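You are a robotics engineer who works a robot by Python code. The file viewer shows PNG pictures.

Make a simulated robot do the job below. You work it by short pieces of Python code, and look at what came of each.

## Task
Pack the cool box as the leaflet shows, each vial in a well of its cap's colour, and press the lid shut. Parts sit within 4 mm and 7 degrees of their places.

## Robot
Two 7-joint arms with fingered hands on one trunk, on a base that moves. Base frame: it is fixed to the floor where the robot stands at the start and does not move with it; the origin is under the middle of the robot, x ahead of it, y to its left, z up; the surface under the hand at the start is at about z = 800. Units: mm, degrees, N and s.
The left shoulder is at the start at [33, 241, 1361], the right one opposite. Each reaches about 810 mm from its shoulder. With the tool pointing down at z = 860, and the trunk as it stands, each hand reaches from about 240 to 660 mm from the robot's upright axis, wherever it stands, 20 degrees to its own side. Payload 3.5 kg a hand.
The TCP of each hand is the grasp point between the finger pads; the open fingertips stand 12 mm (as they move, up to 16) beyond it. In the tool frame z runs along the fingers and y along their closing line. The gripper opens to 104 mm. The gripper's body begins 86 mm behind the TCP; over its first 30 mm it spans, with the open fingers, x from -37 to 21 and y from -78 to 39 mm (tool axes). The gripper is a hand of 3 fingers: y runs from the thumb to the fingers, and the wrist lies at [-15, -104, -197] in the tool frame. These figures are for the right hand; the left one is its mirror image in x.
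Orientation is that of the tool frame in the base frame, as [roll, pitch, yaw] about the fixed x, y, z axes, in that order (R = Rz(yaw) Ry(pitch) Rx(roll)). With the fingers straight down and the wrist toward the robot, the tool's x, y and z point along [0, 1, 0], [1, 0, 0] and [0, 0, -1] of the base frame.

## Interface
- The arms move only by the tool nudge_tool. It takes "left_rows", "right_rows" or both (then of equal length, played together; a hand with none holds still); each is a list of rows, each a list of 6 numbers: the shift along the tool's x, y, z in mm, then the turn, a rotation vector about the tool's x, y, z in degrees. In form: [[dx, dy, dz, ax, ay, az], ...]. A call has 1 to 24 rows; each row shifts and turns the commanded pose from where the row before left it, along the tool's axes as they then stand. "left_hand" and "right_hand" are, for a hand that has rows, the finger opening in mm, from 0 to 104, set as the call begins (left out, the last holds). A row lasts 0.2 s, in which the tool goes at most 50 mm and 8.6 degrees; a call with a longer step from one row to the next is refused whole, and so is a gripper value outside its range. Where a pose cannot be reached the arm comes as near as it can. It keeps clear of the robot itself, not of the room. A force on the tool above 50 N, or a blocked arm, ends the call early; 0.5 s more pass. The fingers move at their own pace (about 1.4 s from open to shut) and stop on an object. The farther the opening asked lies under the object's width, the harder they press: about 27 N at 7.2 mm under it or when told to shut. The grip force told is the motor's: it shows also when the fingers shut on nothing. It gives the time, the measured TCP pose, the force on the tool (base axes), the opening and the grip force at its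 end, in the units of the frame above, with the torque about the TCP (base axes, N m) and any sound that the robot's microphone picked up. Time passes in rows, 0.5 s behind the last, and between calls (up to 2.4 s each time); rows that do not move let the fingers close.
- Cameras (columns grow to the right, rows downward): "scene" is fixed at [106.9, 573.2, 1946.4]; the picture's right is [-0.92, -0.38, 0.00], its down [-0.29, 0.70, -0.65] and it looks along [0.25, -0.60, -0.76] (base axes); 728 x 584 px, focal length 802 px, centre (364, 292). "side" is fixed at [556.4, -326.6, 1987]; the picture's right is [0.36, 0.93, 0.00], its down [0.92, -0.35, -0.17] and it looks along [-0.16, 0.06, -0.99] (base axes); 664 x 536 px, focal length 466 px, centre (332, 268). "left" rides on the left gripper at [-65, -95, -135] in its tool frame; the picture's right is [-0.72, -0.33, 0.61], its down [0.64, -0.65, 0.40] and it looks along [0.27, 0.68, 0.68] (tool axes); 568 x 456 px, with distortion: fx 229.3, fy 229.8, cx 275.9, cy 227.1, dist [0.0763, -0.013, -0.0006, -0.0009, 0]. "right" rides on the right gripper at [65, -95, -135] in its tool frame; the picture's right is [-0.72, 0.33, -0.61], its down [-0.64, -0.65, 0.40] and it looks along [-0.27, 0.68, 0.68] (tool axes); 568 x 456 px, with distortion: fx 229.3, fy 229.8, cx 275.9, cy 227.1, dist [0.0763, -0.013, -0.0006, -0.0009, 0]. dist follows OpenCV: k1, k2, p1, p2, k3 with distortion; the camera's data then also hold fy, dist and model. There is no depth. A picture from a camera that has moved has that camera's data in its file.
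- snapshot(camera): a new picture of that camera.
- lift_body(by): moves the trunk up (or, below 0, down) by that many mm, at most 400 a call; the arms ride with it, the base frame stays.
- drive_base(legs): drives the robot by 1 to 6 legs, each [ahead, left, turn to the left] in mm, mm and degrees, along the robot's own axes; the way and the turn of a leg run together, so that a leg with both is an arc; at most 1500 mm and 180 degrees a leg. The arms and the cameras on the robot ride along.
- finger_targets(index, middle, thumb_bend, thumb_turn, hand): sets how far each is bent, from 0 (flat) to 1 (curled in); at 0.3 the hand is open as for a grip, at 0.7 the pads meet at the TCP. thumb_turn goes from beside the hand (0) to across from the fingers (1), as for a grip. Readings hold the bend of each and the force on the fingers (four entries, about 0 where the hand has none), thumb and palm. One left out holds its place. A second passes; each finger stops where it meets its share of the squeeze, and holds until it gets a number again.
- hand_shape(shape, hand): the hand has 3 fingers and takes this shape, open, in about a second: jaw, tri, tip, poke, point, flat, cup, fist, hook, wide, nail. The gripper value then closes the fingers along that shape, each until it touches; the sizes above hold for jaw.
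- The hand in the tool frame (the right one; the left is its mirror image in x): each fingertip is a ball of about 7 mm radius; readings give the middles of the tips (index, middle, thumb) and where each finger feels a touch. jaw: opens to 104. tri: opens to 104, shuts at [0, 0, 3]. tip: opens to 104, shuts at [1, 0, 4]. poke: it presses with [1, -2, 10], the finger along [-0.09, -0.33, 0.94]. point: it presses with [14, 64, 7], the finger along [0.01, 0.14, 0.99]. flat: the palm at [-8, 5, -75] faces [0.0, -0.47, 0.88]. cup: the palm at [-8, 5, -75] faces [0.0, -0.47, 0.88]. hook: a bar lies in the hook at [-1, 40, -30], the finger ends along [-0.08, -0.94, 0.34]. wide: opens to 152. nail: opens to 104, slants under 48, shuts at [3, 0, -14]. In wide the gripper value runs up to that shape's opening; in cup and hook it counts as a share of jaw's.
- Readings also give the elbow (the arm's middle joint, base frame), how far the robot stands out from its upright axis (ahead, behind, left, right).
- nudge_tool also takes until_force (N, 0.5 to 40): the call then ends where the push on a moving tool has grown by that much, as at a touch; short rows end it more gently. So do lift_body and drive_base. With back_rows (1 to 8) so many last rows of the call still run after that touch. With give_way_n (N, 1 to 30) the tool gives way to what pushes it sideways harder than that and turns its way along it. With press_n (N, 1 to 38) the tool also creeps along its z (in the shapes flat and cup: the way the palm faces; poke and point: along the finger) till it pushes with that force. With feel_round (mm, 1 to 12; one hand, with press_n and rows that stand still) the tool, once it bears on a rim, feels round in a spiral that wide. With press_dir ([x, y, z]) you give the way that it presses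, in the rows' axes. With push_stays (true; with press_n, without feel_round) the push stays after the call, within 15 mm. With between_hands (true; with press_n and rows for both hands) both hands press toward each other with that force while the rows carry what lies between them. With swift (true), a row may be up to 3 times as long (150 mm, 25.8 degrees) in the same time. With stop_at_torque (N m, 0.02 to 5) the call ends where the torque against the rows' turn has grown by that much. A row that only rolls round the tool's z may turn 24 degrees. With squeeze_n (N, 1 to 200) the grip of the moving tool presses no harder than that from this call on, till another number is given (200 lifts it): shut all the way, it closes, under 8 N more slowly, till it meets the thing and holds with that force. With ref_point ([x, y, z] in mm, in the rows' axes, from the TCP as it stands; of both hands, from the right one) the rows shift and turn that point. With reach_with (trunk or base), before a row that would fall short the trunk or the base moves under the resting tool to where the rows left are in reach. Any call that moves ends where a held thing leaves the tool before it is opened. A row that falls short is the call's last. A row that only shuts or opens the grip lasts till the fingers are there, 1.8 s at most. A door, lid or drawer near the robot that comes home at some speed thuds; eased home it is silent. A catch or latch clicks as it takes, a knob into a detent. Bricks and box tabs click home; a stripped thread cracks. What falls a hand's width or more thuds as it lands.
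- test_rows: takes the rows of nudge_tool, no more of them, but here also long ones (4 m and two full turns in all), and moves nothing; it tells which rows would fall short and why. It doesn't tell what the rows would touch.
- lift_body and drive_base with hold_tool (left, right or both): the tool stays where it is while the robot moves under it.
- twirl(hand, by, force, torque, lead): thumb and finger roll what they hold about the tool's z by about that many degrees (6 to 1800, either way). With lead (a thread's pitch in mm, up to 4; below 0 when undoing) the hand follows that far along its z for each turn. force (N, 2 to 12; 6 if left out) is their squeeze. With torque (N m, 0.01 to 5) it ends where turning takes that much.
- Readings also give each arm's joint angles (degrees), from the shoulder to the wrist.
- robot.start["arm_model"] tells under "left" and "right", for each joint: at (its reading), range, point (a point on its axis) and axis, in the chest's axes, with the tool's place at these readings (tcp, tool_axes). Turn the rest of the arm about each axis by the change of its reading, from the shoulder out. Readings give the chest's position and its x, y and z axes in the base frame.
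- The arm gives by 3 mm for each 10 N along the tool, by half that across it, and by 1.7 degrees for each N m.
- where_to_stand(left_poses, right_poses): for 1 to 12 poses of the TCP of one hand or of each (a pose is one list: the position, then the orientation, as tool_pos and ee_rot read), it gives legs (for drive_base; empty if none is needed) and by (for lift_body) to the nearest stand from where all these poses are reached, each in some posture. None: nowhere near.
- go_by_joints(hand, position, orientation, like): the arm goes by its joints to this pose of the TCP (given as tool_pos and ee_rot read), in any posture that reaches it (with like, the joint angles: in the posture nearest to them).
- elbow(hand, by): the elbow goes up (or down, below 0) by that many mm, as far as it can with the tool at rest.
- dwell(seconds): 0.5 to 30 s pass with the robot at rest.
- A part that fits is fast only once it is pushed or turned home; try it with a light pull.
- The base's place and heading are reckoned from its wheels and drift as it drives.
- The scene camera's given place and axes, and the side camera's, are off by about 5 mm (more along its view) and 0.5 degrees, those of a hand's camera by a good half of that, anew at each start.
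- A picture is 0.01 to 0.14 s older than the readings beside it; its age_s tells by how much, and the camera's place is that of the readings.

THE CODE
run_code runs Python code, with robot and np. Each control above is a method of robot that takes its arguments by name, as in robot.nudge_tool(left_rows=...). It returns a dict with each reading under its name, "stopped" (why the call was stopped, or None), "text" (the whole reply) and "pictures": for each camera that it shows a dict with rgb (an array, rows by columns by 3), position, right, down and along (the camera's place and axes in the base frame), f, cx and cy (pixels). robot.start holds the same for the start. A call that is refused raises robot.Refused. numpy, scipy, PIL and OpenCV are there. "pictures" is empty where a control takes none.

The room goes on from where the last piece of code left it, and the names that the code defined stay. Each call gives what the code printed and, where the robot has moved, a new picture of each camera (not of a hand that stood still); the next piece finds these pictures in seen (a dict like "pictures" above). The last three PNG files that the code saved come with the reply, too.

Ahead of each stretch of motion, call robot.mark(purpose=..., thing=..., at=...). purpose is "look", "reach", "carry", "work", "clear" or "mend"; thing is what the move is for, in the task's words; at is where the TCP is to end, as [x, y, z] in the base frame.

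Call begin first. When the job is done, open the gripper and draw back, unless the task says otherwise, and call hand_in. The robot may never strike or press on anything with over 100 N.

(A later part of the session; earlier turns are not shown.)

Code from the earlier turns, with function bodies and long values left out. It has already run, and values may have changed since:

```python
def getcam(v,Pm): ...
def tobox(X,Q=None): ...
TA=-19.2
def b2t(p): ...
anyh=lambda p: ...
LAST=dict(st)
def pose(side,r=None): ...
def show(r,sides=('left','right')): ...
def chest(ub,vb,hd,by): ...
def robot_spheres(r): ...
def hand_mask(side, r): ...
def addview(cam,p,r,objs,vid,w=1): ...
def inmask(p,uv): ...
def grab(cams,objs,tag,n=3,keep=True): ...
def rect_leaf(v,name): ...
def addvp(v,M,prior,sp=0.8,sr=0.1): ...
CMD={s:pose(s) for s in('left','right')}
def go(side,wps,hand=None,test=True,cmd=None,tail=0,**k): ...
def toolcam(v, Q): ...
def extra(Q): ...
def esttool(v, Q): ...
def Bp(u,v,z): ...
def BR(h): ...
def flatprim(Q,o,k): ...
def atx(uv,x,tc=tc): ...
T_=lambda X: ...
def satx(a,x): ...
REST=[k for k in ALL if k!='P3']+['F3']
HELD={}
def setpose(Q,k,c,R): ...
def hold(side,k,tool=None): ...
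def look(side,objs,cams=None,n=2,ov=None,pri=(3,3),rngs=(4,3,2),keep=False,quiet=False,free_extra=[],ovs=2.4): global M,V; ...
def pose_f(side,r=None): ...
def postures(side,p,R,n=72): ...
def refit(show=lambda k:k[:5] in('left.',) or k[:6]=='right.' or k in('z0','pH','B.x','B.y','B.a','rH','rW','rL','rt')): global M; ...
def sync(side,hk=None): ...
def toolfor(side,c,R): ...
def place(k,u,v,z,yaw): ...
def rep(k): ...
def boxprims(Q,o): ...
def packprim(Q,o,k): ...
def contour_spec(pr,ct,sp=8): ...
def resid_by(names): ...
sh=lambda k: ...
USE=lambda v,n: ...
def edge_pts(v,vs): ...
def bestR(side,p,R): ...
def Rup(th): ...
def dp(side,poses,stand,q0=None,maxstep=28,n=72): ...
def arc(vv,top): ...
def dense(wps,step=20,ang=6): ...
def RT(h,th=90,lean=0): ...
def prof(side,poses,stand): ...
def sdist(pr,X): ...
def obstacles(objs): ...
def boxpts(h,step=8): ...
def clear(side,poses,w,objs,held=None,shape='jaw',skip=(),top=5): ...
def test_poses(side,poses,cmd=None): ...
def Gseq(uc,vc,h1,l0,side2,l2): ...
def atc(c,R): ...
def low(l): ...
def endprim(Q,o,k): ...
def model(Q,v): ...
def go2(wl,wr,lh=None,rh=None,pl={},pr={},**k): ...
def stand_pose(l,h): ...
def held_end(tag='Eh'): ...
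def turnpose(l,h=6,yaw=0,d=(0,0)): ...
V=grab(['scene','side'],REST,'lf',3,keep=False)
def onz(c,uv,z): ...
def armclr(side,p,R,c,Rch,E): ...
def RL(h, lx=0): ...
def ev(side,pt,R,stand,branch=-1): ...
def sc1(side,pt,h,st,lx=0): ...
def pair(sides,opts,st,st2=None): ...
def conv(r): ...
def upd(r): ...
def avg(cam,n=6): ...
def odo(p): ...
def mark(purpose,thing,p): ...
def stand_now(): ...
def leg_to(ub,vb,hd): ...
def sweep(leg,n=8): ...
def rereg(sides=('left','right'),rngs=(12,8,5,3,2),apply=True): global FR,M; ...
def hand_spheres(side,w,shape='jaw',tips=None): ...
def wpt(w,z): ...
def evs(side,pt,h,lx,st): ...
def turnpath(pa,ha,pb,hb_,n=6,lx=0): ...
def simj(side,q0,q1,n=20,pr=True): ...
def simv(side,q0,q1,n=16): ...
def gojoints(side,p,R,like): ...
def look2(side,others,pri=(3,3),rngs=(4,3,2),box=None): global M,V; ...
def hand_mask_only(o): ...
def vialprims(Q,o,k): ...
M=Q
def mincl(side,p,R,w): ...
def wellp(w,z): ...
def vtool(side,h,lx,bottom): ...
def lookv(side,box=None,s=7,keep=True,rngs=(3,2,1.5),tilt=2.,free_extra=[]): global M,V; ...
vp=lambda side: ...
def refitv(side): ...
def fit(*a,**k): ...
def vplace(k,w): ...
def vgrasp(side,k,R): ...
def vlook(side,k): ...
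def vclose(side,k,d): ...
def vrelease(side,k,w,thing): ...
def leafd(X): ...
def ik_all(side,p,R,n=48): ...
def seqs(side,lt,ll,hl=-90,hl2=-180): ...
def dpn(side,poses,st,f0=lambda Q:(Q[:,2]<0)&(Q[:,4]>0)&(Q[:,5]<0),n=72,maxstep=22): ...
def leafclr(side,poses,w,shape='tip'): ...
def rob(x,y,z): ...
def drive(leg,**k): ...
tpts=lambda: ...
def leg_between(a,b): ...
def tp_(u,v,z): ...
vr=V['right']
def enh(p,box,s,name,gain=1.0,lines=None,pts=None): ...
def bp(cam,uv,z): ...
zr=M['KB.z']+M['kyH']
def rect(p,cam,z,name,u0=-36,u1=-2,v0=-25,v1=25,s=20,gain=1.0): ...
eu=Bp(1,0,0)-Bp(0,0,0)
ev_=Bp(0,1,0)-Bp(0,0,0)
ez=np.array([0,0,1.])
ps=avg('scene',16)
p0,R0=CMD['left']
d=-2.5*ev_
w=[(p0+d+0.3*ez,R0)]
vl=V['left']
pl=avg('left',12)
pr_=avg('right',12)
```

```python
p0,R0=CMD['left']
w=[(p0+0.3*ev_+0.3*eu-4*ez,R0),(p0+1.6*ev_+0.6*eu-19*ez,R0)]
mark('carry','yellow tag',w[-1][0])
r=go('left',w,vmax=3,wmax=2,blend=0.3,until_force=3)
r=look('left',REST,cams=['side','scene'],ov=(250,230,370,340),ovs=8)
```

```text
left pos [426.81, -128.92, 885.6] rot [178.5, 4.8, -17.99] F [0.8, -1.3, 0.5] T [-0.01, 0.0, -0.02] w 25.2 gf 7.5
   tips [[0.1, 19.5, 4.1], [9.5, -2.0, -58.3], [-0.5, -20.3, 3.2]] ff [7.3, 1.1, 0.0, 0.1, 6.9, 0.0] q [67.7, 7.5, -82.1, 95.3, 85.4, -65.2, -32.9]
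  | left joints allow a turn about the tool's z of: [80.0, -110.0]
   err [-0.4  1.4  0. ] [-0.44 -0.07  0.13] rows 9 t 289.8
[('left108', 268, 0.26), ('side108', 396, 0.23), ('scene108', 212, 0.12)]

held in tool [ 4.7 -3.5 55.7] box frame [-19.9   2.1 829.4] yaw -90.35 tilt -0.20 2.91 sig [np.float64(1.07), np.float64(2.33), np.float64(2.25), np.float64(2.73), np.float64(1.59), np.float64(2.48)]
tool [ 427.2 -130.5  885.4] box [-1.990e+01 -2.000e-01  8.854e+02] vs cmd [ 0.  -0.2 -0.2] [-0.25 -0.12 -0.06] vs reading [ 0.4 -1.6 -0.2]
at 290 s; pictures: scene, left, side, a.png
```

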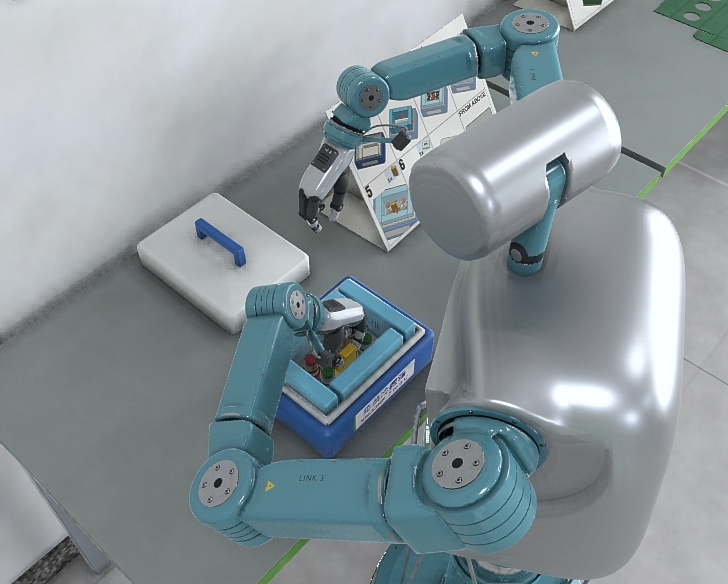

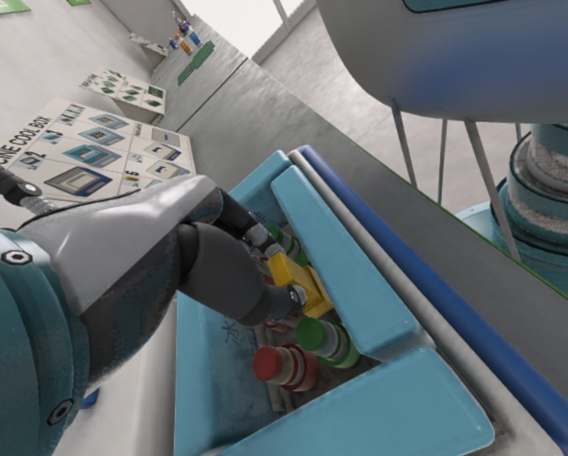

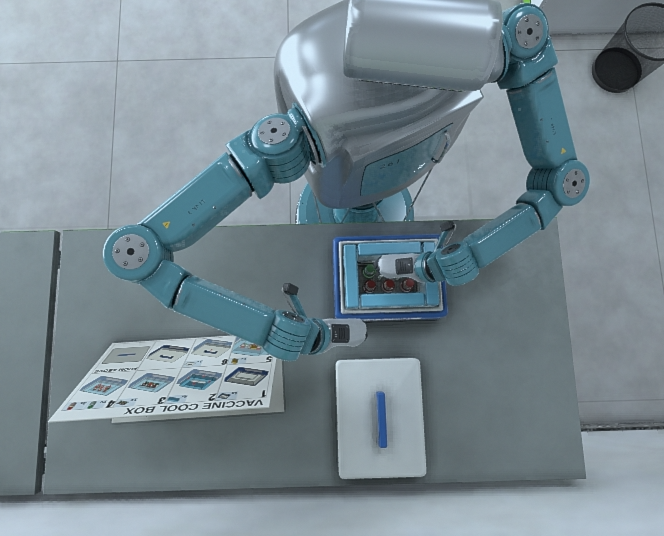

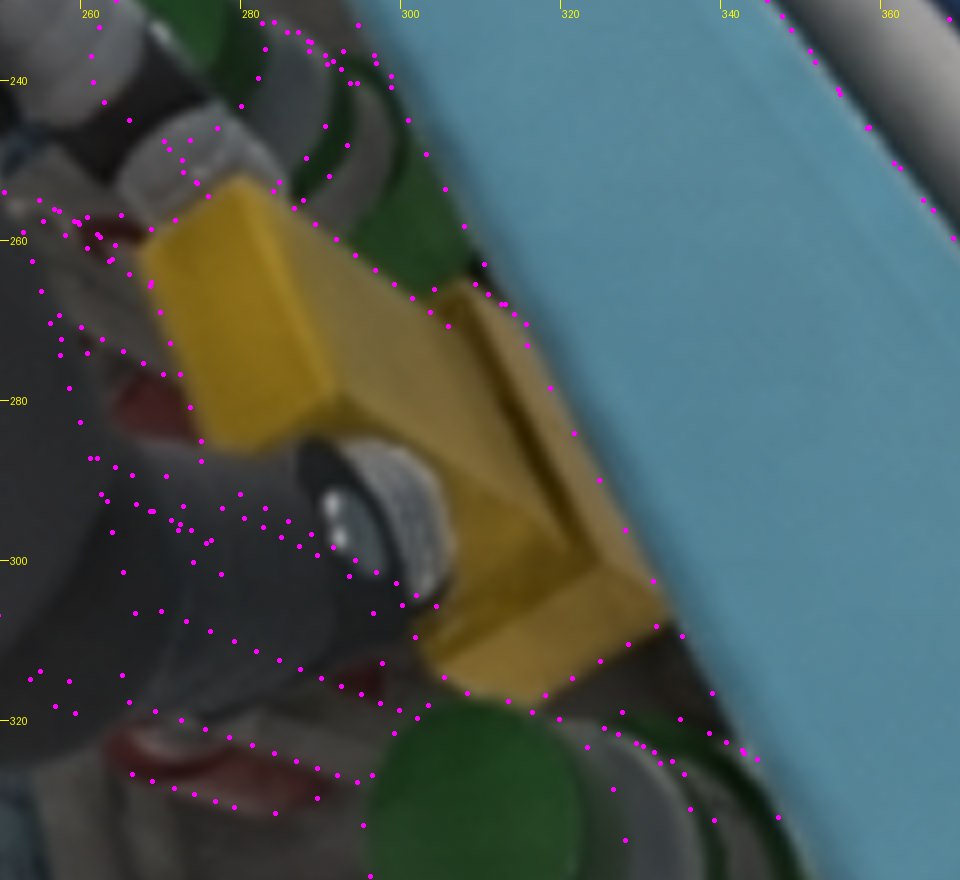

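```python
print(LAST['text'][:700])
sync('left')
p0,R0=CMD['left']
import re
m=re.search(r'left_touch: (.*)',LAST['text']); print(m.group(1))
for t in re.findall(r'\[([-\d\.]+), ([-\d\.]+), ([-\d\.]+)\]',m.group(1)):
    print(tobox(p0+R0@np.array(t,float)).round(1))
C,rad,nm=hand_spheres('left',24,'tip')
for c,r_,n in zip(C,rad,nm):
    if n=='middle': print(np.round(c,1),r_,tobox(p0+R0@c).round(1))
pr_=avg('right',12); enh(pr_,(100,100,220,220),8,'a.png',1.5)
```

```text
clock: 289.8
left_tool_pos: [425.6, -127.4, 885.6]
left_ee_rot: [178.5, 4.8, -17.8]
left_wrist_force: [0.8, -1.3, 0.5]
left_ft_torque: [-0.01, 0.0, -0.02]
left_grip_width: 25.2
left_finger_force: 7.5
left_shape: tip
left_bend: [0.6, 1.0, 0.6, 1.0]
left_finger forces: [7.3, 1.1, 0.0, 0.1, 6.9, 0.0]
left_fingertips: [[0.1, 19.5, 4.1], [9.5, -2.0, -58.3], [-0.5, -20.3, 3.2]]
left_touch: [[0.0, 15.1, 4.5], [11.6, 26.6, -27.2], [-0.4, -15.3, 2.8]]
left_joint angles: [67.7, 7.5, -82.1, 95.3, 85.4, -65.2, -32.9]
left_elbow: [403.5, 231.6, 1062.0]
right_tool_pos: [533.1, -286.0, 999.5]
right_ee_rot: [179.6, -0.1, 158.5]
right_wrist_force: [-0.5, 0.5, -0.7]
right_ft_torque: [-0.02, 0.02, 0.01]
right_
held [ 4.7 -3.5 55.7] box [-19.9   2.1 829.4] yaw -90.35 tilt -0.20 2.91
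[[0.0, 15.1, 4.5], [11.6, 26.6, -27.2], [-0.4, -15.3, 2.8]]
[-20.  -15.4 881.2]
[ -5.6 -25.9 912.1]
[-20.8  15.  882.3]
[  9.  -3. -43.] 8.0 [ -7.4   4.  927.4]
[  9.2   1.8 -41. ] 8.0 [-7.200e+00 -8.000e-01  9.255e+02]
[  9.5   6.5 -39. ] 8.0 [ -7.1  -5.6 923.6]
[  9.8  11.2 -37. ] 8.0 [ -6.9 -10.4 921.7]
[ 10.  16. -35.] 8.0 [ -6.7 -15.2 919.8]
[ 10.  16. -35.] 8.0 [ -6.7 -15.2 919.8]
[ 10.5  22.  -36.8] 8.0 [ -6.  -21.1 921.6]
[ 11.   28.  -38.5] 8.0 [ -5.2 -27.1 923.4]
[ 11.5  34.  -40.2] 8.0 [ -4.5 -33.  925.3]
[ 12.  40. -42.] 8.0 [ -3.7 -39.  927.1]
[ 12.  40. -42.] 8.0 [ -3.7 -39.  927.1]
[ 12.5  35.  -50.5] 8.0 [ -2.6 -33.8 935.4]
[ 13.  30. -59.] 8.0 [ -1.5 -28.5 943.7]
[ 13.5  25.  -67.5] 8.0 [-4.00e-01 -2.33e+01  9.52e+02]
[ 14.  20. -76.] 8.0 [ 8.000e-01 -1.810e+01  9.604e+02]
at 290 s; pictures: a.png
```

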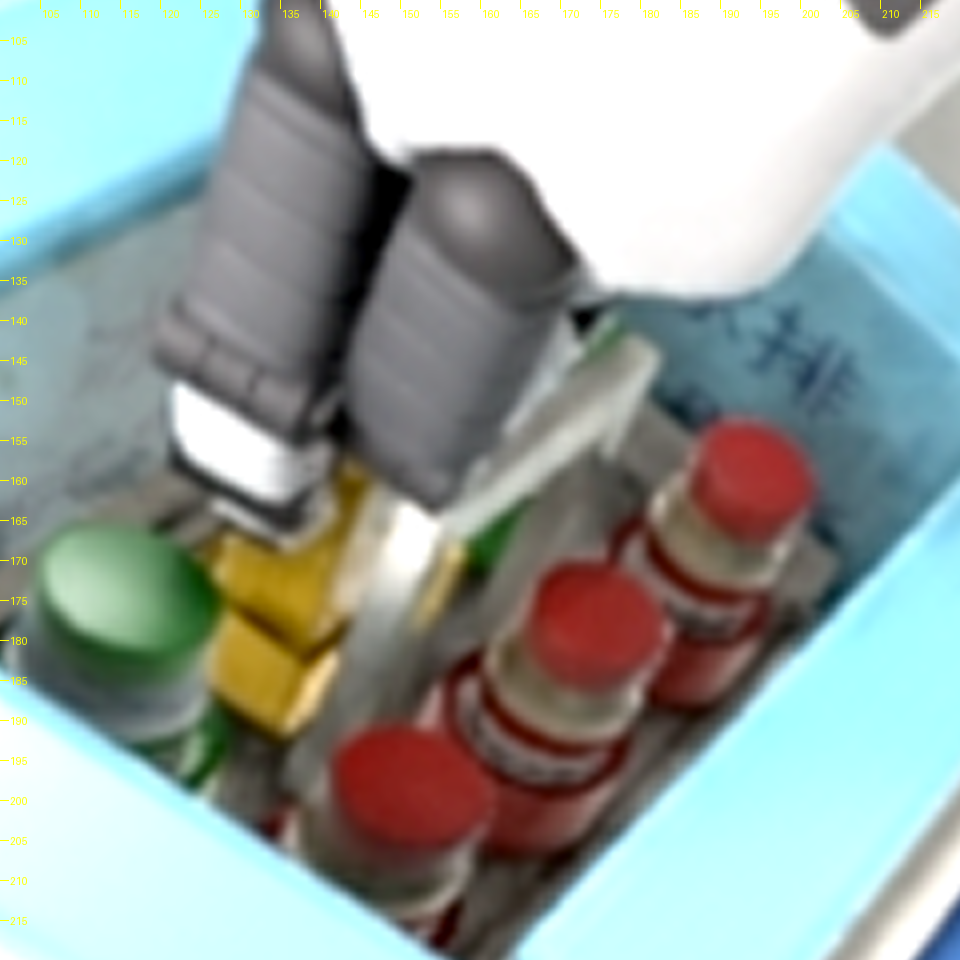

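```python
mark('clear','yellow tag',CMD['left'][0])
r=upd(robot.finger_targets(index=0.565,thumb_bend=0.572,hand='left'))
print(r['text'][:700])
HT=HELD.pop('left')
fr=place('T',-19.4,0.2,827.4,-90.3)
if 'T' not in REST: REST.append('T')
r=look('left',REST,cams=['side','scene'],ov=(250,230,370,340),ovs=8,free_extra=fr)
rep('T')
```

```text
clock: 290.8
left_tool_pos: [425.8, -127.2, 885.4]
left_ee_rot: [178.7, 4.7, -17.8]
left_wrist_force: [0.4, 0.0, 0.8]
left_mean force: [-0.32, -0.58, 0.87]
left_ft_torque: [-0.02, -0.02, -0.05]
left_grip_width: 34.0
left_finger_force: 0.6
left_shape: fingers
left_bend: [0.56, 1.0, 0.56, 1.0]
left_finger forces: [0.0, 1.1, 0.0, 0.0, 0.0, 0.1]
left_fingertips: [[1.9, 23.8, 4.1], [9.5, -2.0, -58.3], [0.6, -25.4, 2.8]]
left_touch: [-, [12.7, 24.0, -23.9], -]
left_joint angles: [67.7, 7.5, -82.1, 95.3, 85.3, -65.2, -32.9]
left_elbow: [405.1, 231.4, 1064.2]
right_tool_pos: [533.0, -286.0, 999.4]
right_ee_rot: [179.7, -0.1, 158.5]
right_wrist_force: [0.6, 0.3, -0.7]
right_mean force: [0.15, 0.17, -
[('left109', 264, 0.25), ('side109', 398, 0.22), ('scene109', 215, 0.13)]
T.x 427.87±1.48; T.y -132.79±3.99; T.z 825.42±4.29; T.a -107.21±6.01; T.rx 0.03±1.49; T.ry 0.01±1.92
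tool [ 427.4 -130.3  885.2] box [-1.980e+01  1.000e-01  8.852e+02] vs cmd [ 0.1  0.2 -0.1] [ 0.02 -0.04  0.02] vs reading [ 0.4 -1.6 -0.2]
T box [-18.5  -2.1 825.4] yaw -88.15 tilt 0.03 0.01
at 291 s; pictures: scene, left, side, a.png
```

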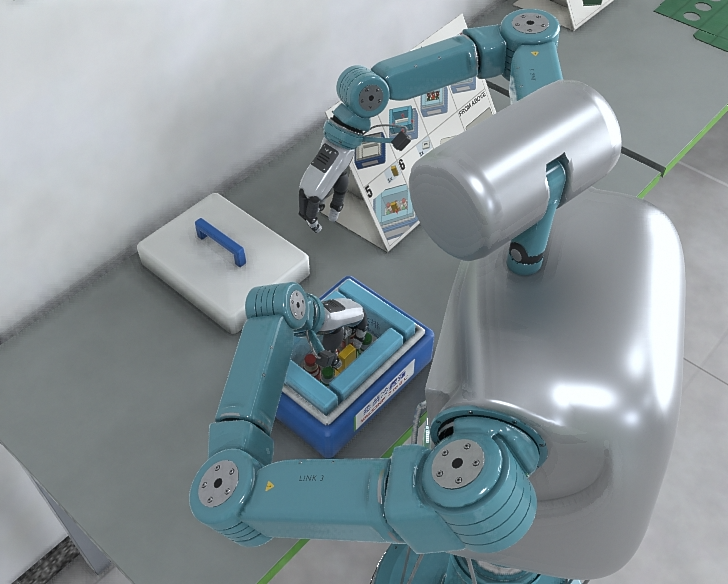

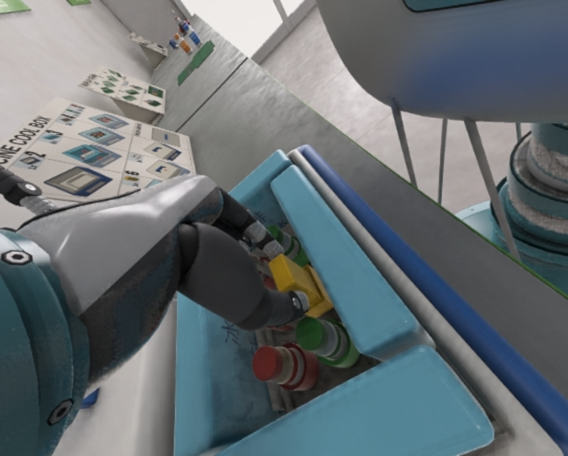

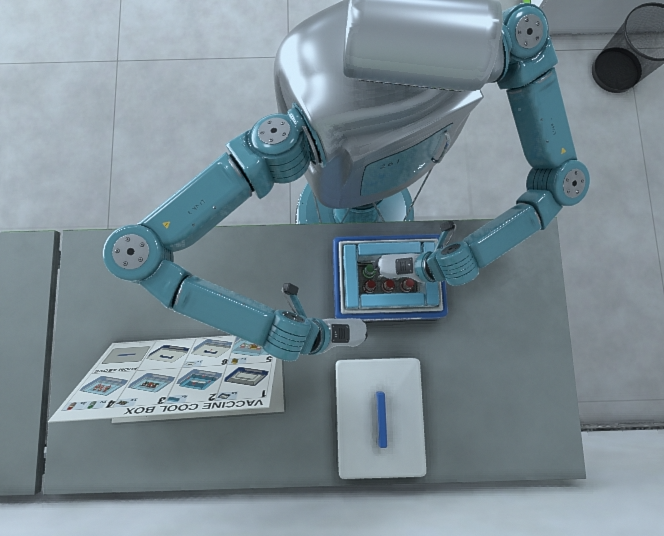

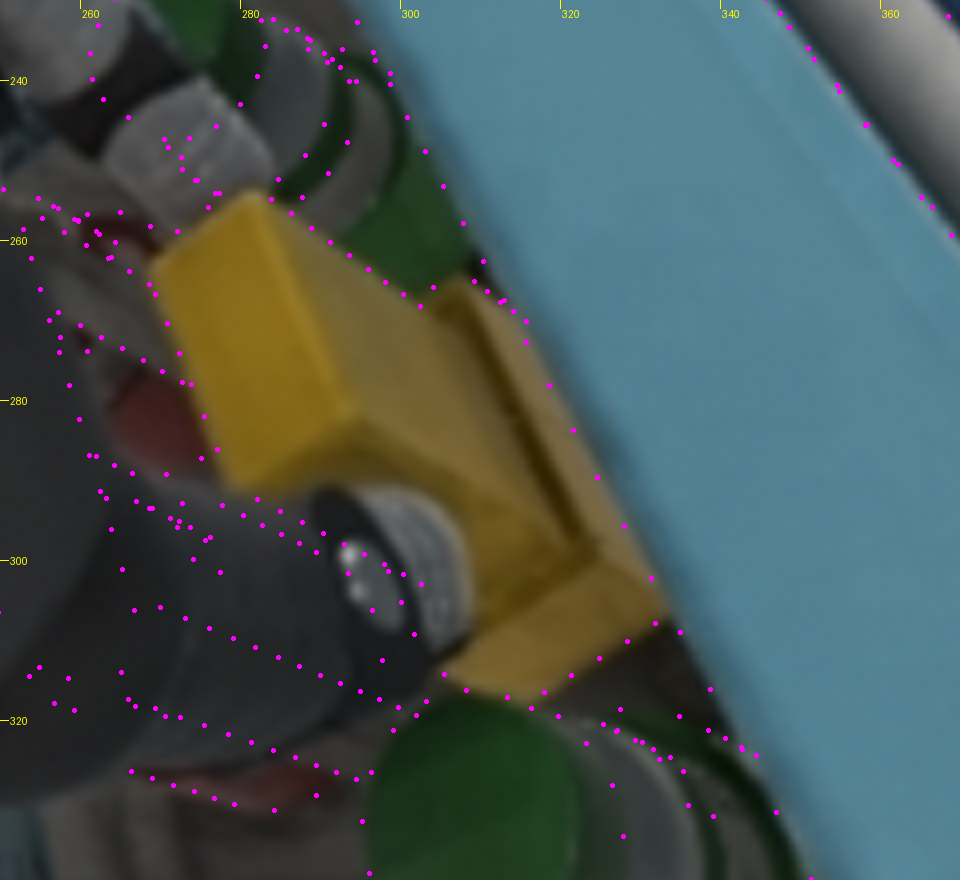

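```python
place('T',-19.4,0.2,827.4,-90.3)
sync('left')
p0,R0=CMD['left']
w=[(p0+12*ez,R0),(p0+85*ez,R0),(Bp(30,130,1000),RL(-90,3)),(Bp(80,260,985),RL(-90,0))]
clear('left',dense([CMD['left']]+w),34,REST,None,shape='tip',top=8)
go('left',w,test='only',vmax=30,blend=25)
```

```text
clear: T/thumb 1.7@0, gNLcap/thumb 2.6@0, T/index 2.7@0, gNRcap/index 4.2@0, KBbar/middle 5.0@0, KBbar/thumb 8.7@0, KBpost-1/thumb 8.7@0, KBbar/index 9.5@1 of 22
14 every row is in reach
left fingertips at the last pose, as now bent (base frame): [[597.0, 64.0, 979.0], [613.0, 86.0, 1041.0], [613.0, 110.0, 980.0]]
at 291 s; pictures: scene, side
```

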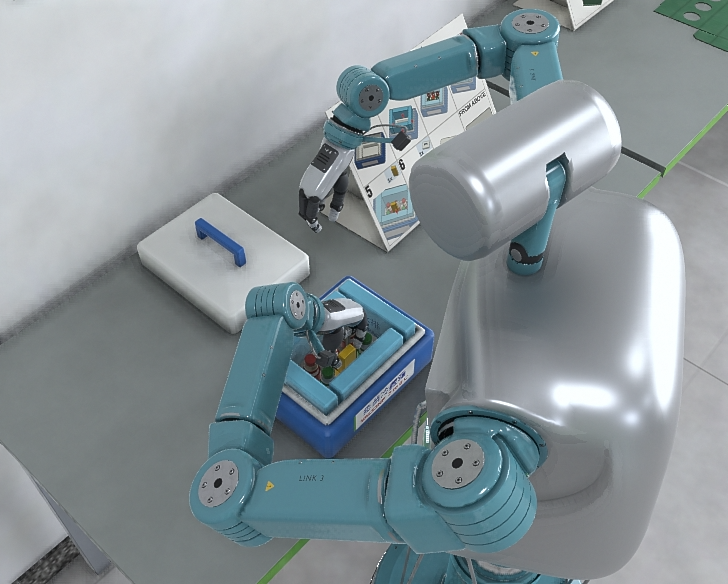

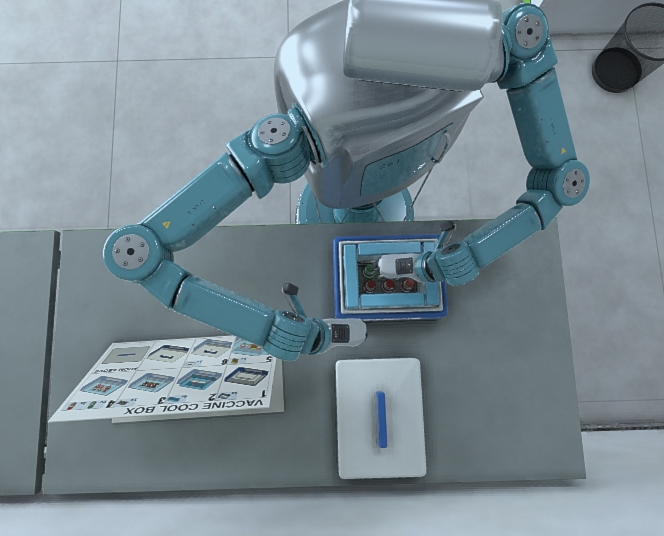

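```python
mark('clear','yellow tag',w[-1][0])
r=go('left',w,vmax=30,blend=25,ramp=4)
fr=place('T',-19.4,0.2,827.4,-90.3)
r=look('left',REST,cams=['side','scene'],keep=True,free_extra=fr)
r=look('right',REST,cams=['side','scene'],keep=True,ov=(0,90,280,320),ovs=4)
refit(show=lambda k: False)
for k in REST: rep(k)
enh(avg('side',10),(325,225,455,330),8,'b.png')
enh(avg('scene',10),(260,270,430,420),6,'c.png')
```

```text
left pos [605.62, 84.89, 983.0] rot [179.8, 0.5, -18.89] F [-0.3, -0.2, 0.0] T [-0.03, 0.0, -0.02] w 35.1 gf 0.1
   tips [[-5.9, 26.0, 3.5], [9.5, -2.0, -58.3], [0.6, -25.4, 2.8]] ff [0.0, 0.1, 0.0, 0.1, 0.0, 0.0] q [80.3, 22.1, -64.6, 68.3, 104.1, -90.2, -71.1]
  | left joints allow a turn about the tool's z of: [60.0, -240.0]
   err [-1.   2.1 -2. ] [-0.03  0.54  0.31] rows 16 t 294.4
[('left110', 299, 0.21), ('side110', 645, 0.26), ('scene110', 486, 0.16)]
T.x 429.38±1.03; T.y -129.36±1.46; T.z 827.97±0.90; T.a -107.38±1.78; T.rx 1.40±1.26; T.ry 0.40±1.55
tool [605.7  83.6 983.3] box [ 78.9 260.5 983.3] vs cmd [-0.9  0.9 -1.7] [-0.06  0.35  0.24] vs reading [ 0.1 -1.2  0.3]
[('right111', 415, 0.16), ('side111', 645, 0.26), ('scene111', 486, 0.16)]

tool [ 534.5 -288.3  999.5] box [ 133.  -114.2  999.5] vs cmd [ 0.7 -0.7 -0. ] [-0.18 -0.03  0.15] vs reading [ 0.7 -0.4  0.1]

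B box [  0.    0.  800.1] yaw 0.00 tilt 0.00 0.00
L box [330.7 -35.6 800.1] yaw 89.83 tilt 0.00 0.00
PN box [-6.190e+01  1.000e-01  8.223e+02] yaw -89.99 tilt 0.10 -0.10
PL box [-3.000e-01  9.410e+01  8.221e+02] yaw -0.23 tilt -0.08 0.01
PR box [ 2.000e-01 -9.340e+01  8.223e+02] yaw 180.60 tilt -0.08 0.04
PF box [ 60.2   1.1 822.1] yaw -90.11 tilt 0.09 -0.02
KB box [-5.00e-01  1.00e-01  8.22e+02] yaw 179.79 tilt -0.03 0.07
gNL box [-19.4  45.8 827.5] yaw 19.05 tilt 0.23 0.13
rFL box [ 18.3  46.  827.5] yaw 19.05 tilt -0.51 0.29
rFM box [ 1.860e+01 -2.000e-01  8.272e+02] yaw 19.05 tilt 0.53 0.35
gNR box [-19.9 -45.9 827.3] yaw 19.05 tilt 0.15 -0.10
rFR box [ 18.6 -45.8 827.4] yaw 19.05 tilt -0.01 0.68
T box [-1.990e+01 -3.000e-01  8.278e+02] yaw -87.64 tilt -0.69 -0.30
at 294 s; pictures: scene, left, side, a.png, b.png, c.png
```

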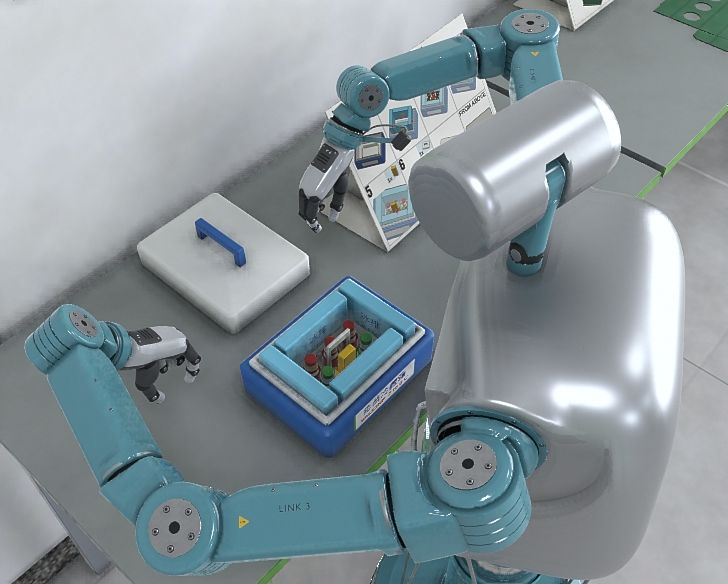

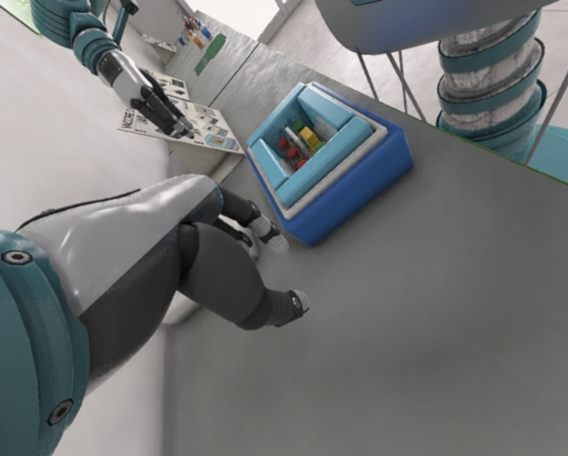

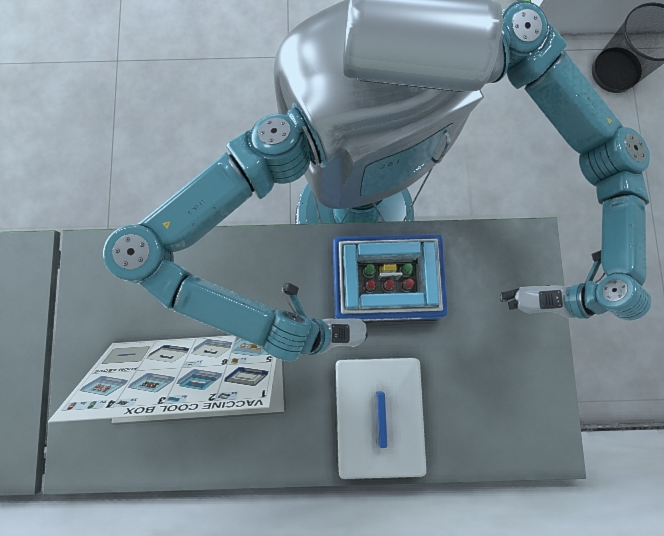

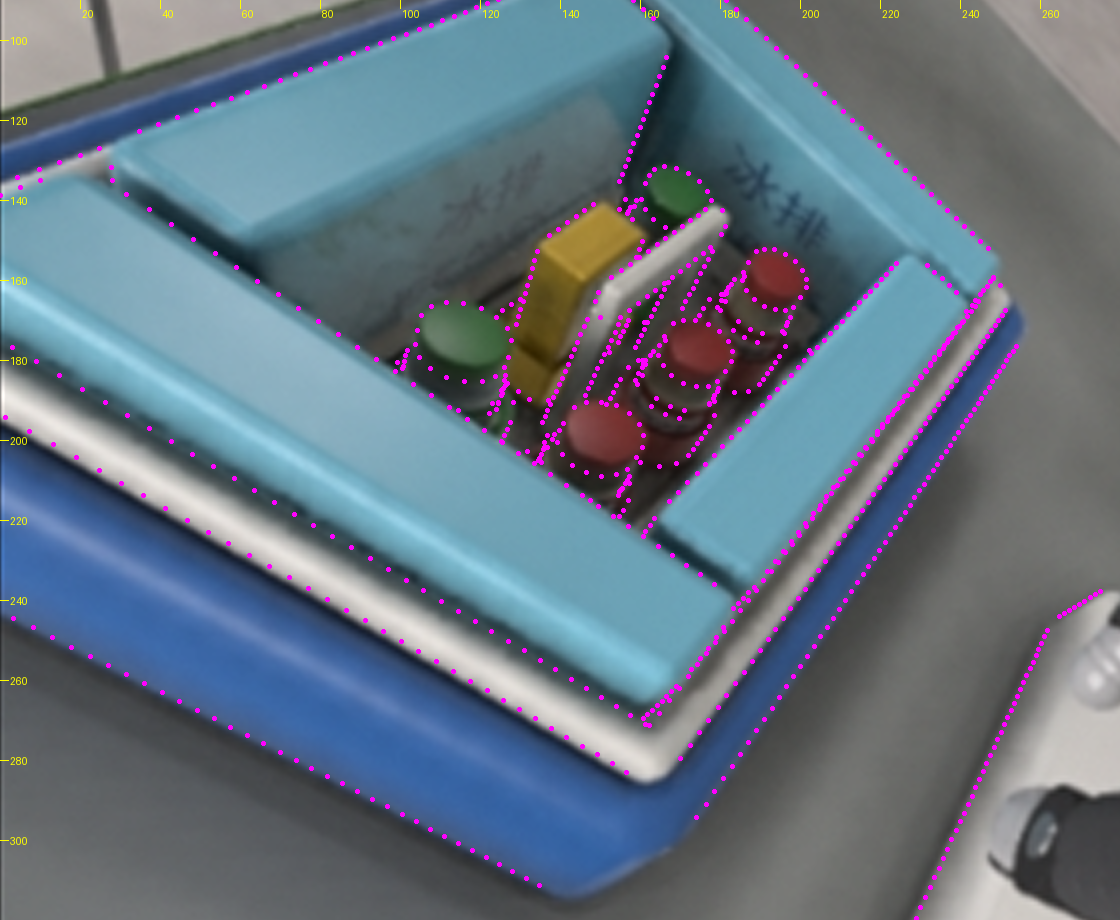

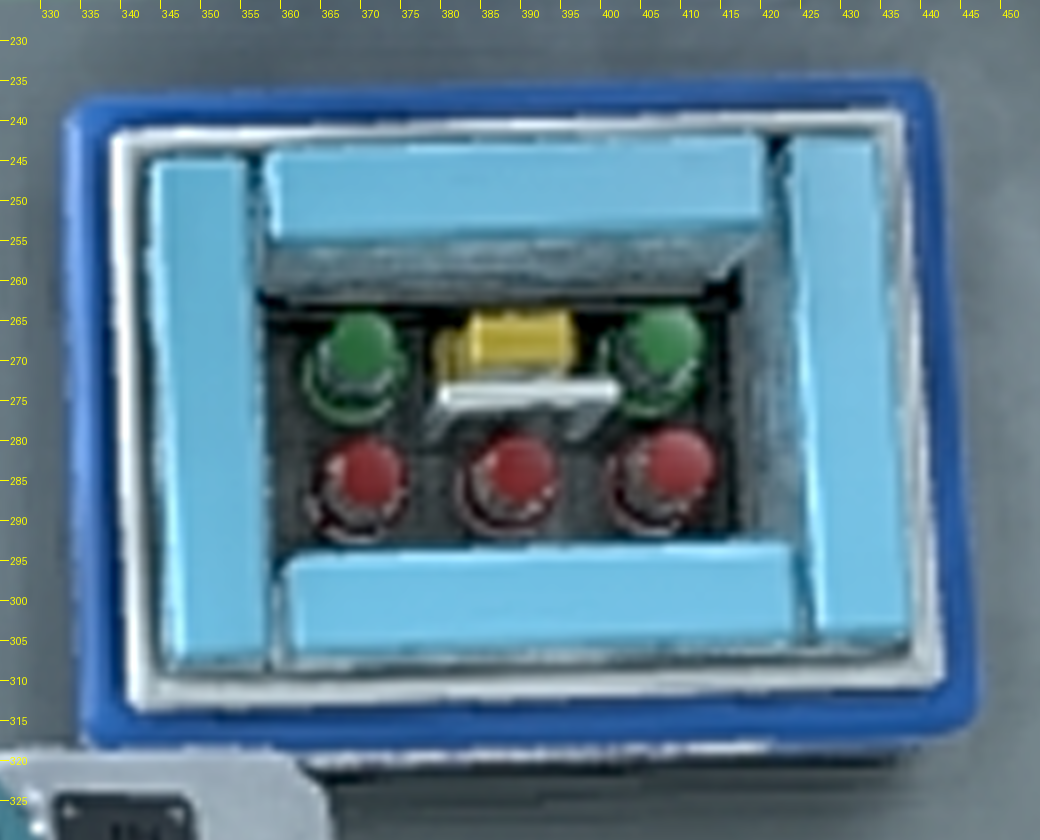

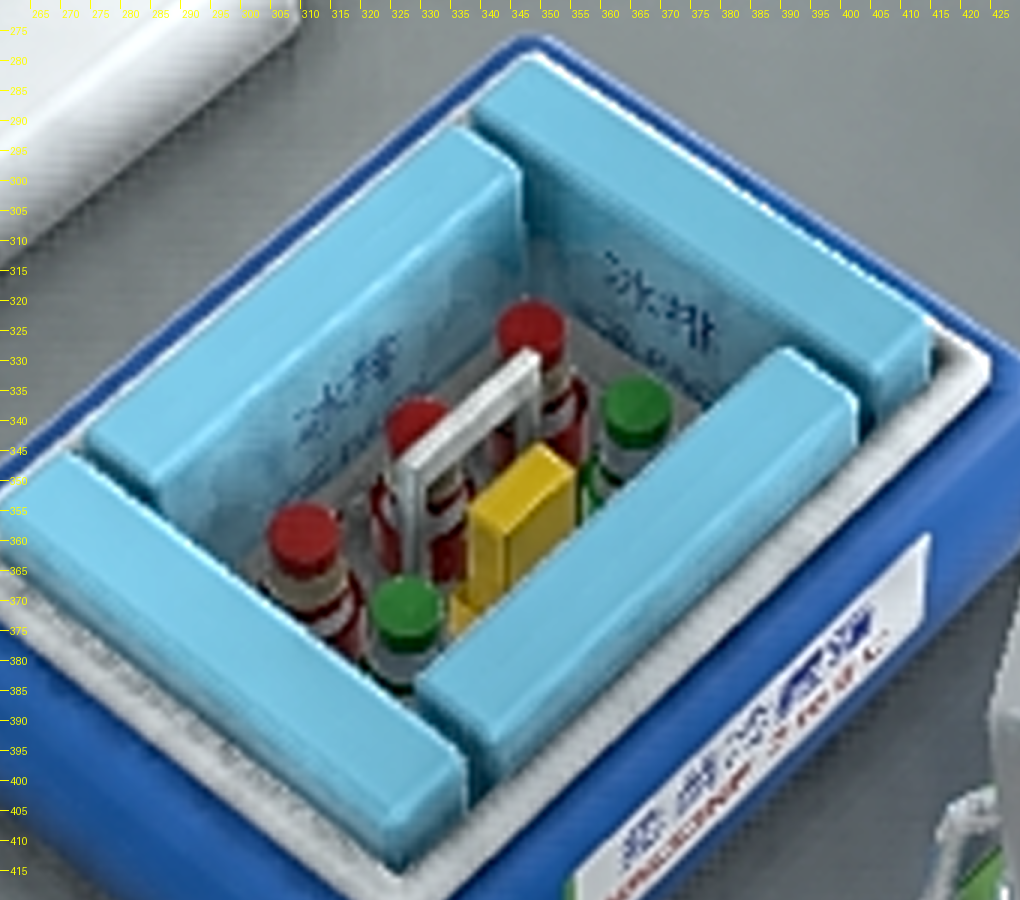

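```python
print(TA, M['B.a'], {k:round(M[k],1) for k in ('lW','lL','lH','lr','hL','hW','hH','hT','bW','bL','bH','rW','rL','rH')})
sync('right')
hb=M['B.a']-TA
Lc=np.array([M['L.x'],M['L.y'],0.]); hl=M['L.a']-TA
print(hb,hl,b2t(Lc) )
pg=Lc+[0,0,888.5]
Rg=RL(hl,0); print(Rg.round(3))
wa=[(pg+[0,0,45],Rg)]
wg=[(pg,Rg)]
wc=[(pg+[0,0,60],Rg),(Bp(290,-30,1005),RL(hl+8,0)),(Bp(154,-17,1018),RL(135,0)),(Bp(40,-4,1018),RL(172,0)),(Bp(0,0,1010),RL(180+hb,0)),(Bp(0,0,970),RL(180+hb,0))]
go('right',wa+wg+wc,test='only',vmax=40)
leafclr('right',dense([CMD['right']]+wa+wg+wc),50,'jaw')
clear('right',dense([CMD['right']]+wa+wg),50,REST,None,shape='jaw')
clear('right',[CMD['right']],104,REST,None,shape='jaw'); leafclr('right',[CMD['right']],104,'jaw')
```

```text
-19.2 -19.04966472299458 {'lW': np.float64(202.2), 'lL': np.float64(267.4), 'lH': np.float64(52.4), 'lr': np.float64(6.8), 'hL': np.float64(118.1), 'hW': np.float64(17.0), 'hH': np.float64(92.5), 'hT': np.float64(12.0), 'bW': np.float64(203.0), 'bL': np.float64(269.2), 'bH': np.float64(81.6), 'rW': np.float64(174.9), 'rL': np.float64(240.9), 'rH': np.float64(88.6)}
0.15033527700541782 89.98000216315052 [797.05625527 -17.30476035   0.        ]
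[[-0.944  0.329  0.   ]
 [ 0.329  0.944  0.   ]
 [ 0.     0.    -1.   ]]
23 every row is in reach
right fingertips at the last pose, as now bent (base frame): [[428.0, -128.0, 966.0], [451.0, -127.0, 1017.0], [462.0, -140.0, 967.0]]
leaf/wall 83 body [ -15. -104. -197.] @ 7 of 42
clear: Lbar/thumb 16.0@15, Lbar/index 16.5@15, Lbar/middle 16.5@15, Lbody/thumb 22.6@15, Lbody/index 24.6@15 of 16
clear: PF/index 98.6@0, PR/index 101.9@0, PF/middle 108.7@0, Bx1/index 108.8@0, wallx1/index 110.8@0 of 1
leaf/wall 123 thumb [  0. -59.   6.] @ 0 of 1
at 294 s; pictures: scene, side
```

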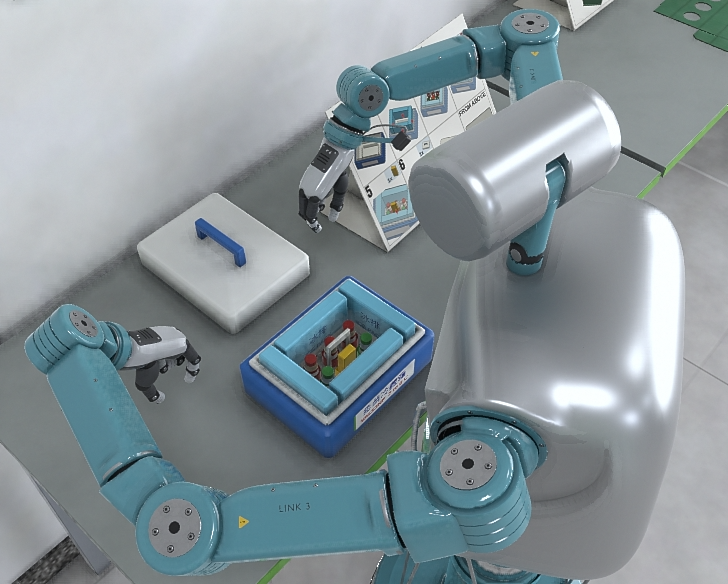

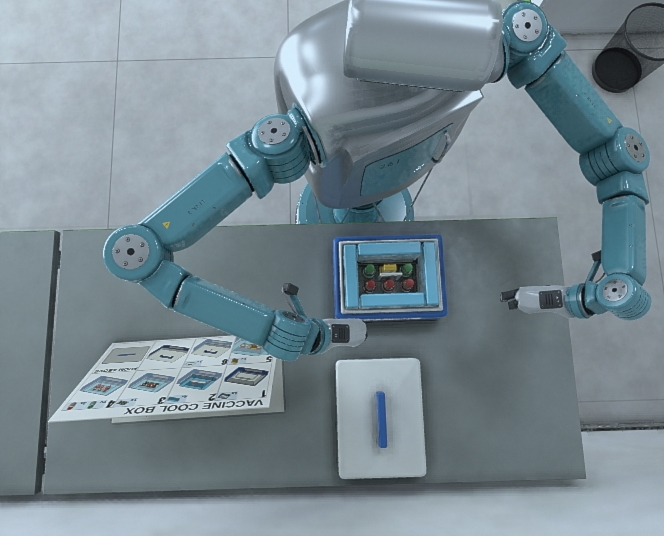

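```python
mark('reach','lid',pg)
r=upd(robot.hand_shape(shape='jaw',hand='right'))
wa=[(Bp(290,-50,985),Rg),(pg+[0,0,45],Rg),(pg+[0,0,30],Rg)]
r=go('right',wa,hand=50,vmax=32,blend=30,rampout=5)
r=look('right',REST,cams=['side','scene'],ov=True,keep=True)
print(LAST['text'][LAST['text'].find('right_elbow'):][:60])
```

```text
right pos [747.23, -277.17, 919.2] rot [179.9, -0.2, 160.41] F [-0.6, 0.3, 0.7] T [0.01, -0.01, 0.02] w 49.5 gf 0.0
   tips [[6.1, 31.6, 3.9], [-10.8, 32.7, 4.0], [1.0, -33.0, 3.1]] ff [0.1, 0.0, 0.0, 0.1, 0.0, 0.0] q [90.7, 41.9, -99.0, 53.9, 128.7, -56.9, -66.1]
  | right joints allow a turn about the tool's z of: [30.0, -20.0]
   err [0.2 1.3 0.7] [ 0.16  0.16 -0.37] rows 12 t 298.1
[('right112', 71, 0.06), ('side112', 603, 0.28), ('scene112', 465, 0.17)]

tool [ 747.6 -278.4  918.9] box [331.2 -35.4 918.9] vs cmd [0.6 0.1 0.4] [ 0.18  0.25 -0.37] vs reading [ 0.4 -1.2 -0.3]
right_elbow: [457.6, -435.2, 1180.7]
right joints allow a tu
at 298 s; pictures: scene, right, side, a.png
```

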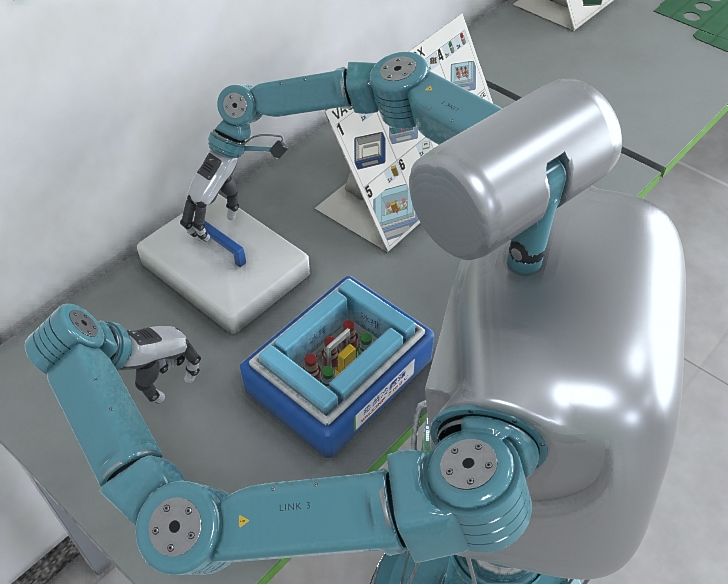

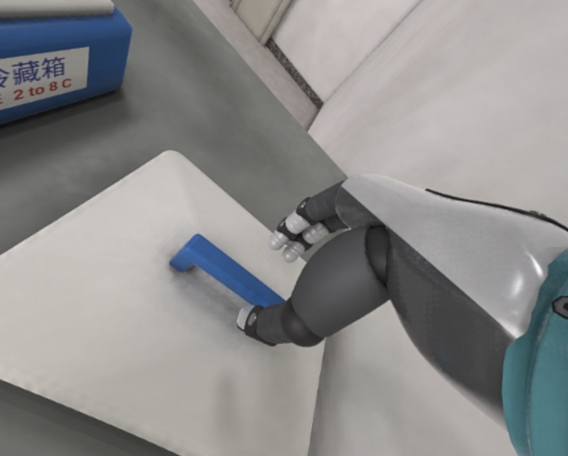

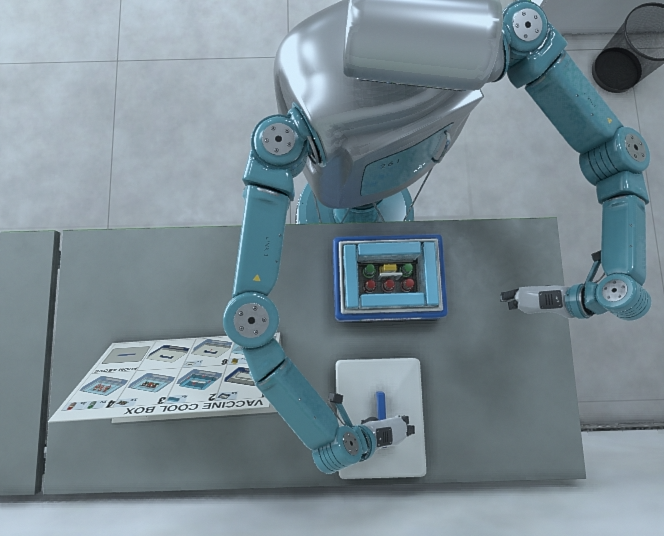

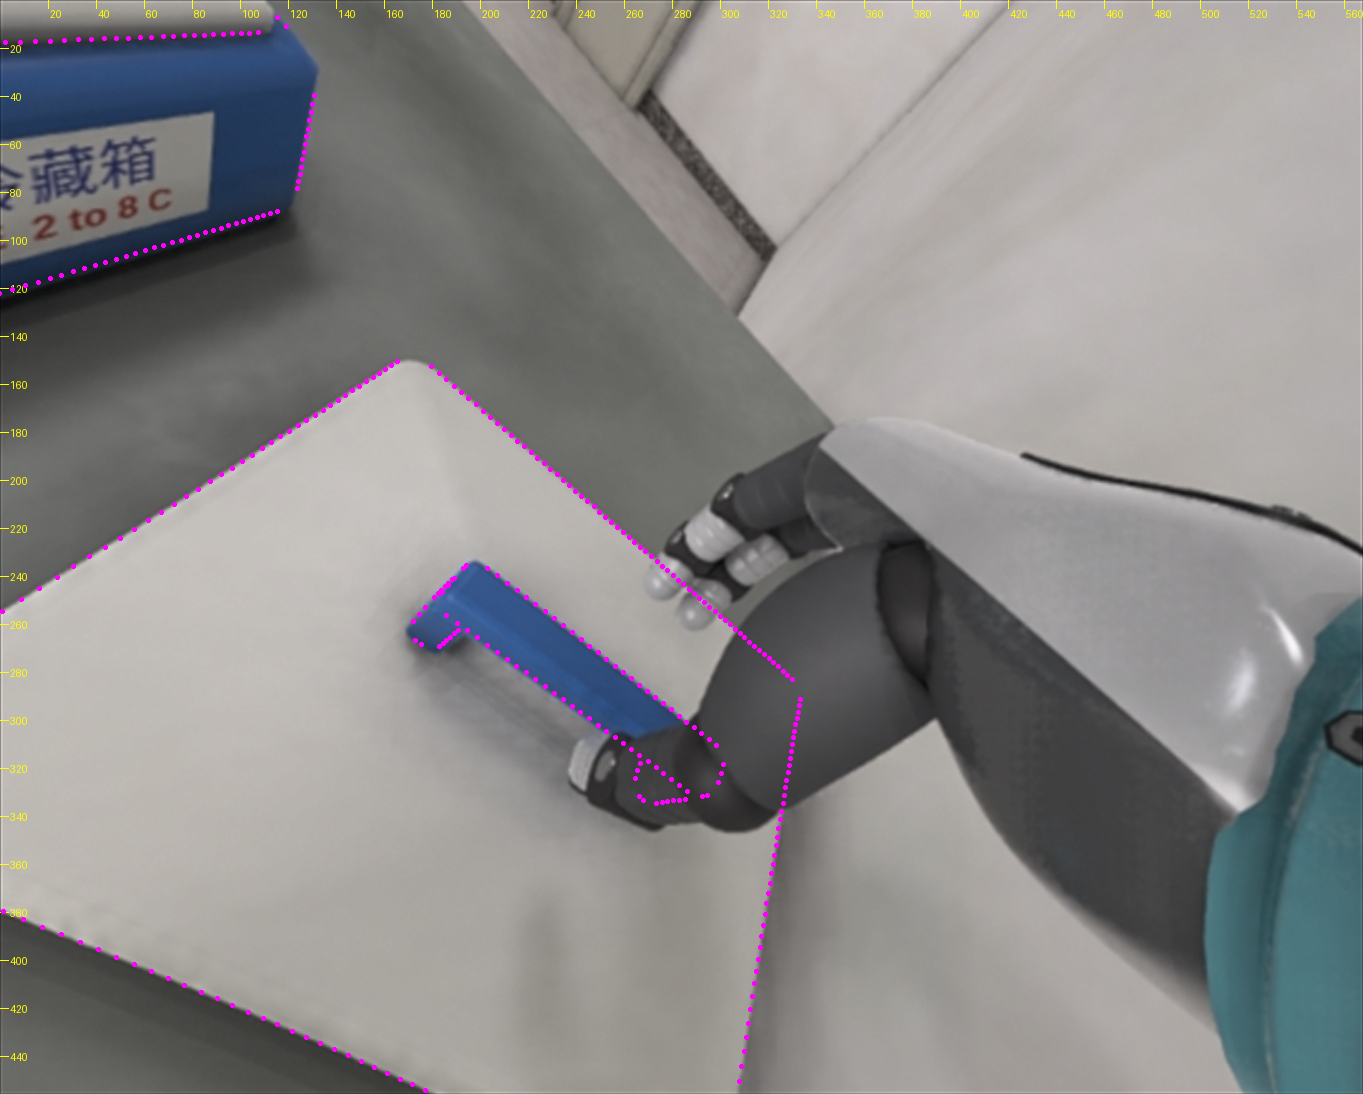

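```python
sync('right')
refit(show=lambda k: k[0]=='L' or k[0]=='h')
rep('L')
p0,R0=CMD['right']
m=re.search(r'right_elbow: \[(.*?)\]',LAST['text']); el=np.array(m.group(1).split(','),float)
wr=p0+R0@np.array([-15,-104,-197.])
print(b2t(el).round(),b2t(wr).round())
for dz in (0,-30):
    P=np.array([ (el+[0,0,dz*0.7])*(1-f)+(wr+[0,0,dz])*f for f in np.linspace(0,1,21)])
    print(np.round(leafd(P),0))
```

```text
L.x 747.07±0.22; L.y -278.49±0.20; L.a 70.78±0.04; hL 118.14±0.28; hW 16.96±0.16; hH 92.50±0.19; hT 12.00±2.00
L box [330.7 -35.6 800.1] yaw 89.83 tilt 0.00 0.00
[ 575. -261. 1181.] [ 813. -121. 1116.]
[200. 189. 177. 166. 156. 146. 136. 128. 121. 115. 110. 107. 106. 107.
 109. 114. 119. 126. 134. 143. 152.]
[189. 177. 165. 154. 142. 132. 122. 113. 105.  98.  94.  91.  90.  92.
  96. 101. 108. 116. 126. 136. 147.]
at 298 s; pictures: none, as the robot has not moved
```

```python
Lc=np.array([M['L.x'],M['L.y'],0.]); hl=M['L.a']-TA; Rg=RL(hl,0)
pg=Lc+[0,0,888.3]+Rg@np.array([0.5,0,0])
mark('reach','lid',pg)
r=go('right',[(pg,Rg)],vmax=10,rampout=3)
r=look('right',REST,cams=['side','scene'],ov=(150,170,370,370),ovs=5)
```

```text
right pos [746.13, -277.57, 887.6] rot [179.9, -0.1, 160.81] F [0.1, -0.1, 0.2] T [-0.01, -0.01, 0.01] w 49.5 gf 0.0
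   tips [[6.1, 31.6, 3.9], [-10.8, 32.7, 4.0], [1.0, -33.0, 3.1]] ff [0.0, 0.1, 0.0, 0.0, 0.0, 0.0] q [86.4, 40.0, -97.2, 50.0, 129.0, -56.1, -70.0]
  | right joints allow a turn about the tool's z of: [30.0, -10.0]
   err [-0.5  0.8 -0.7] [0.13 0.06 0.03] rows 6 t 299.6
[('right113', 66, 0.05), ('side113', 584, 0.27), ('scene113', 458, 0.17)]

tool [ 747.1 -278.5  888.3] box [330.8 -35.7 888.3] vs cmd [ 0.5 -0.2  0. ] [0.18 0.16 0.15] vs reading [ 1.  -1.   0.7]
at 300 s; pictures: scene, right, side, a.png
```

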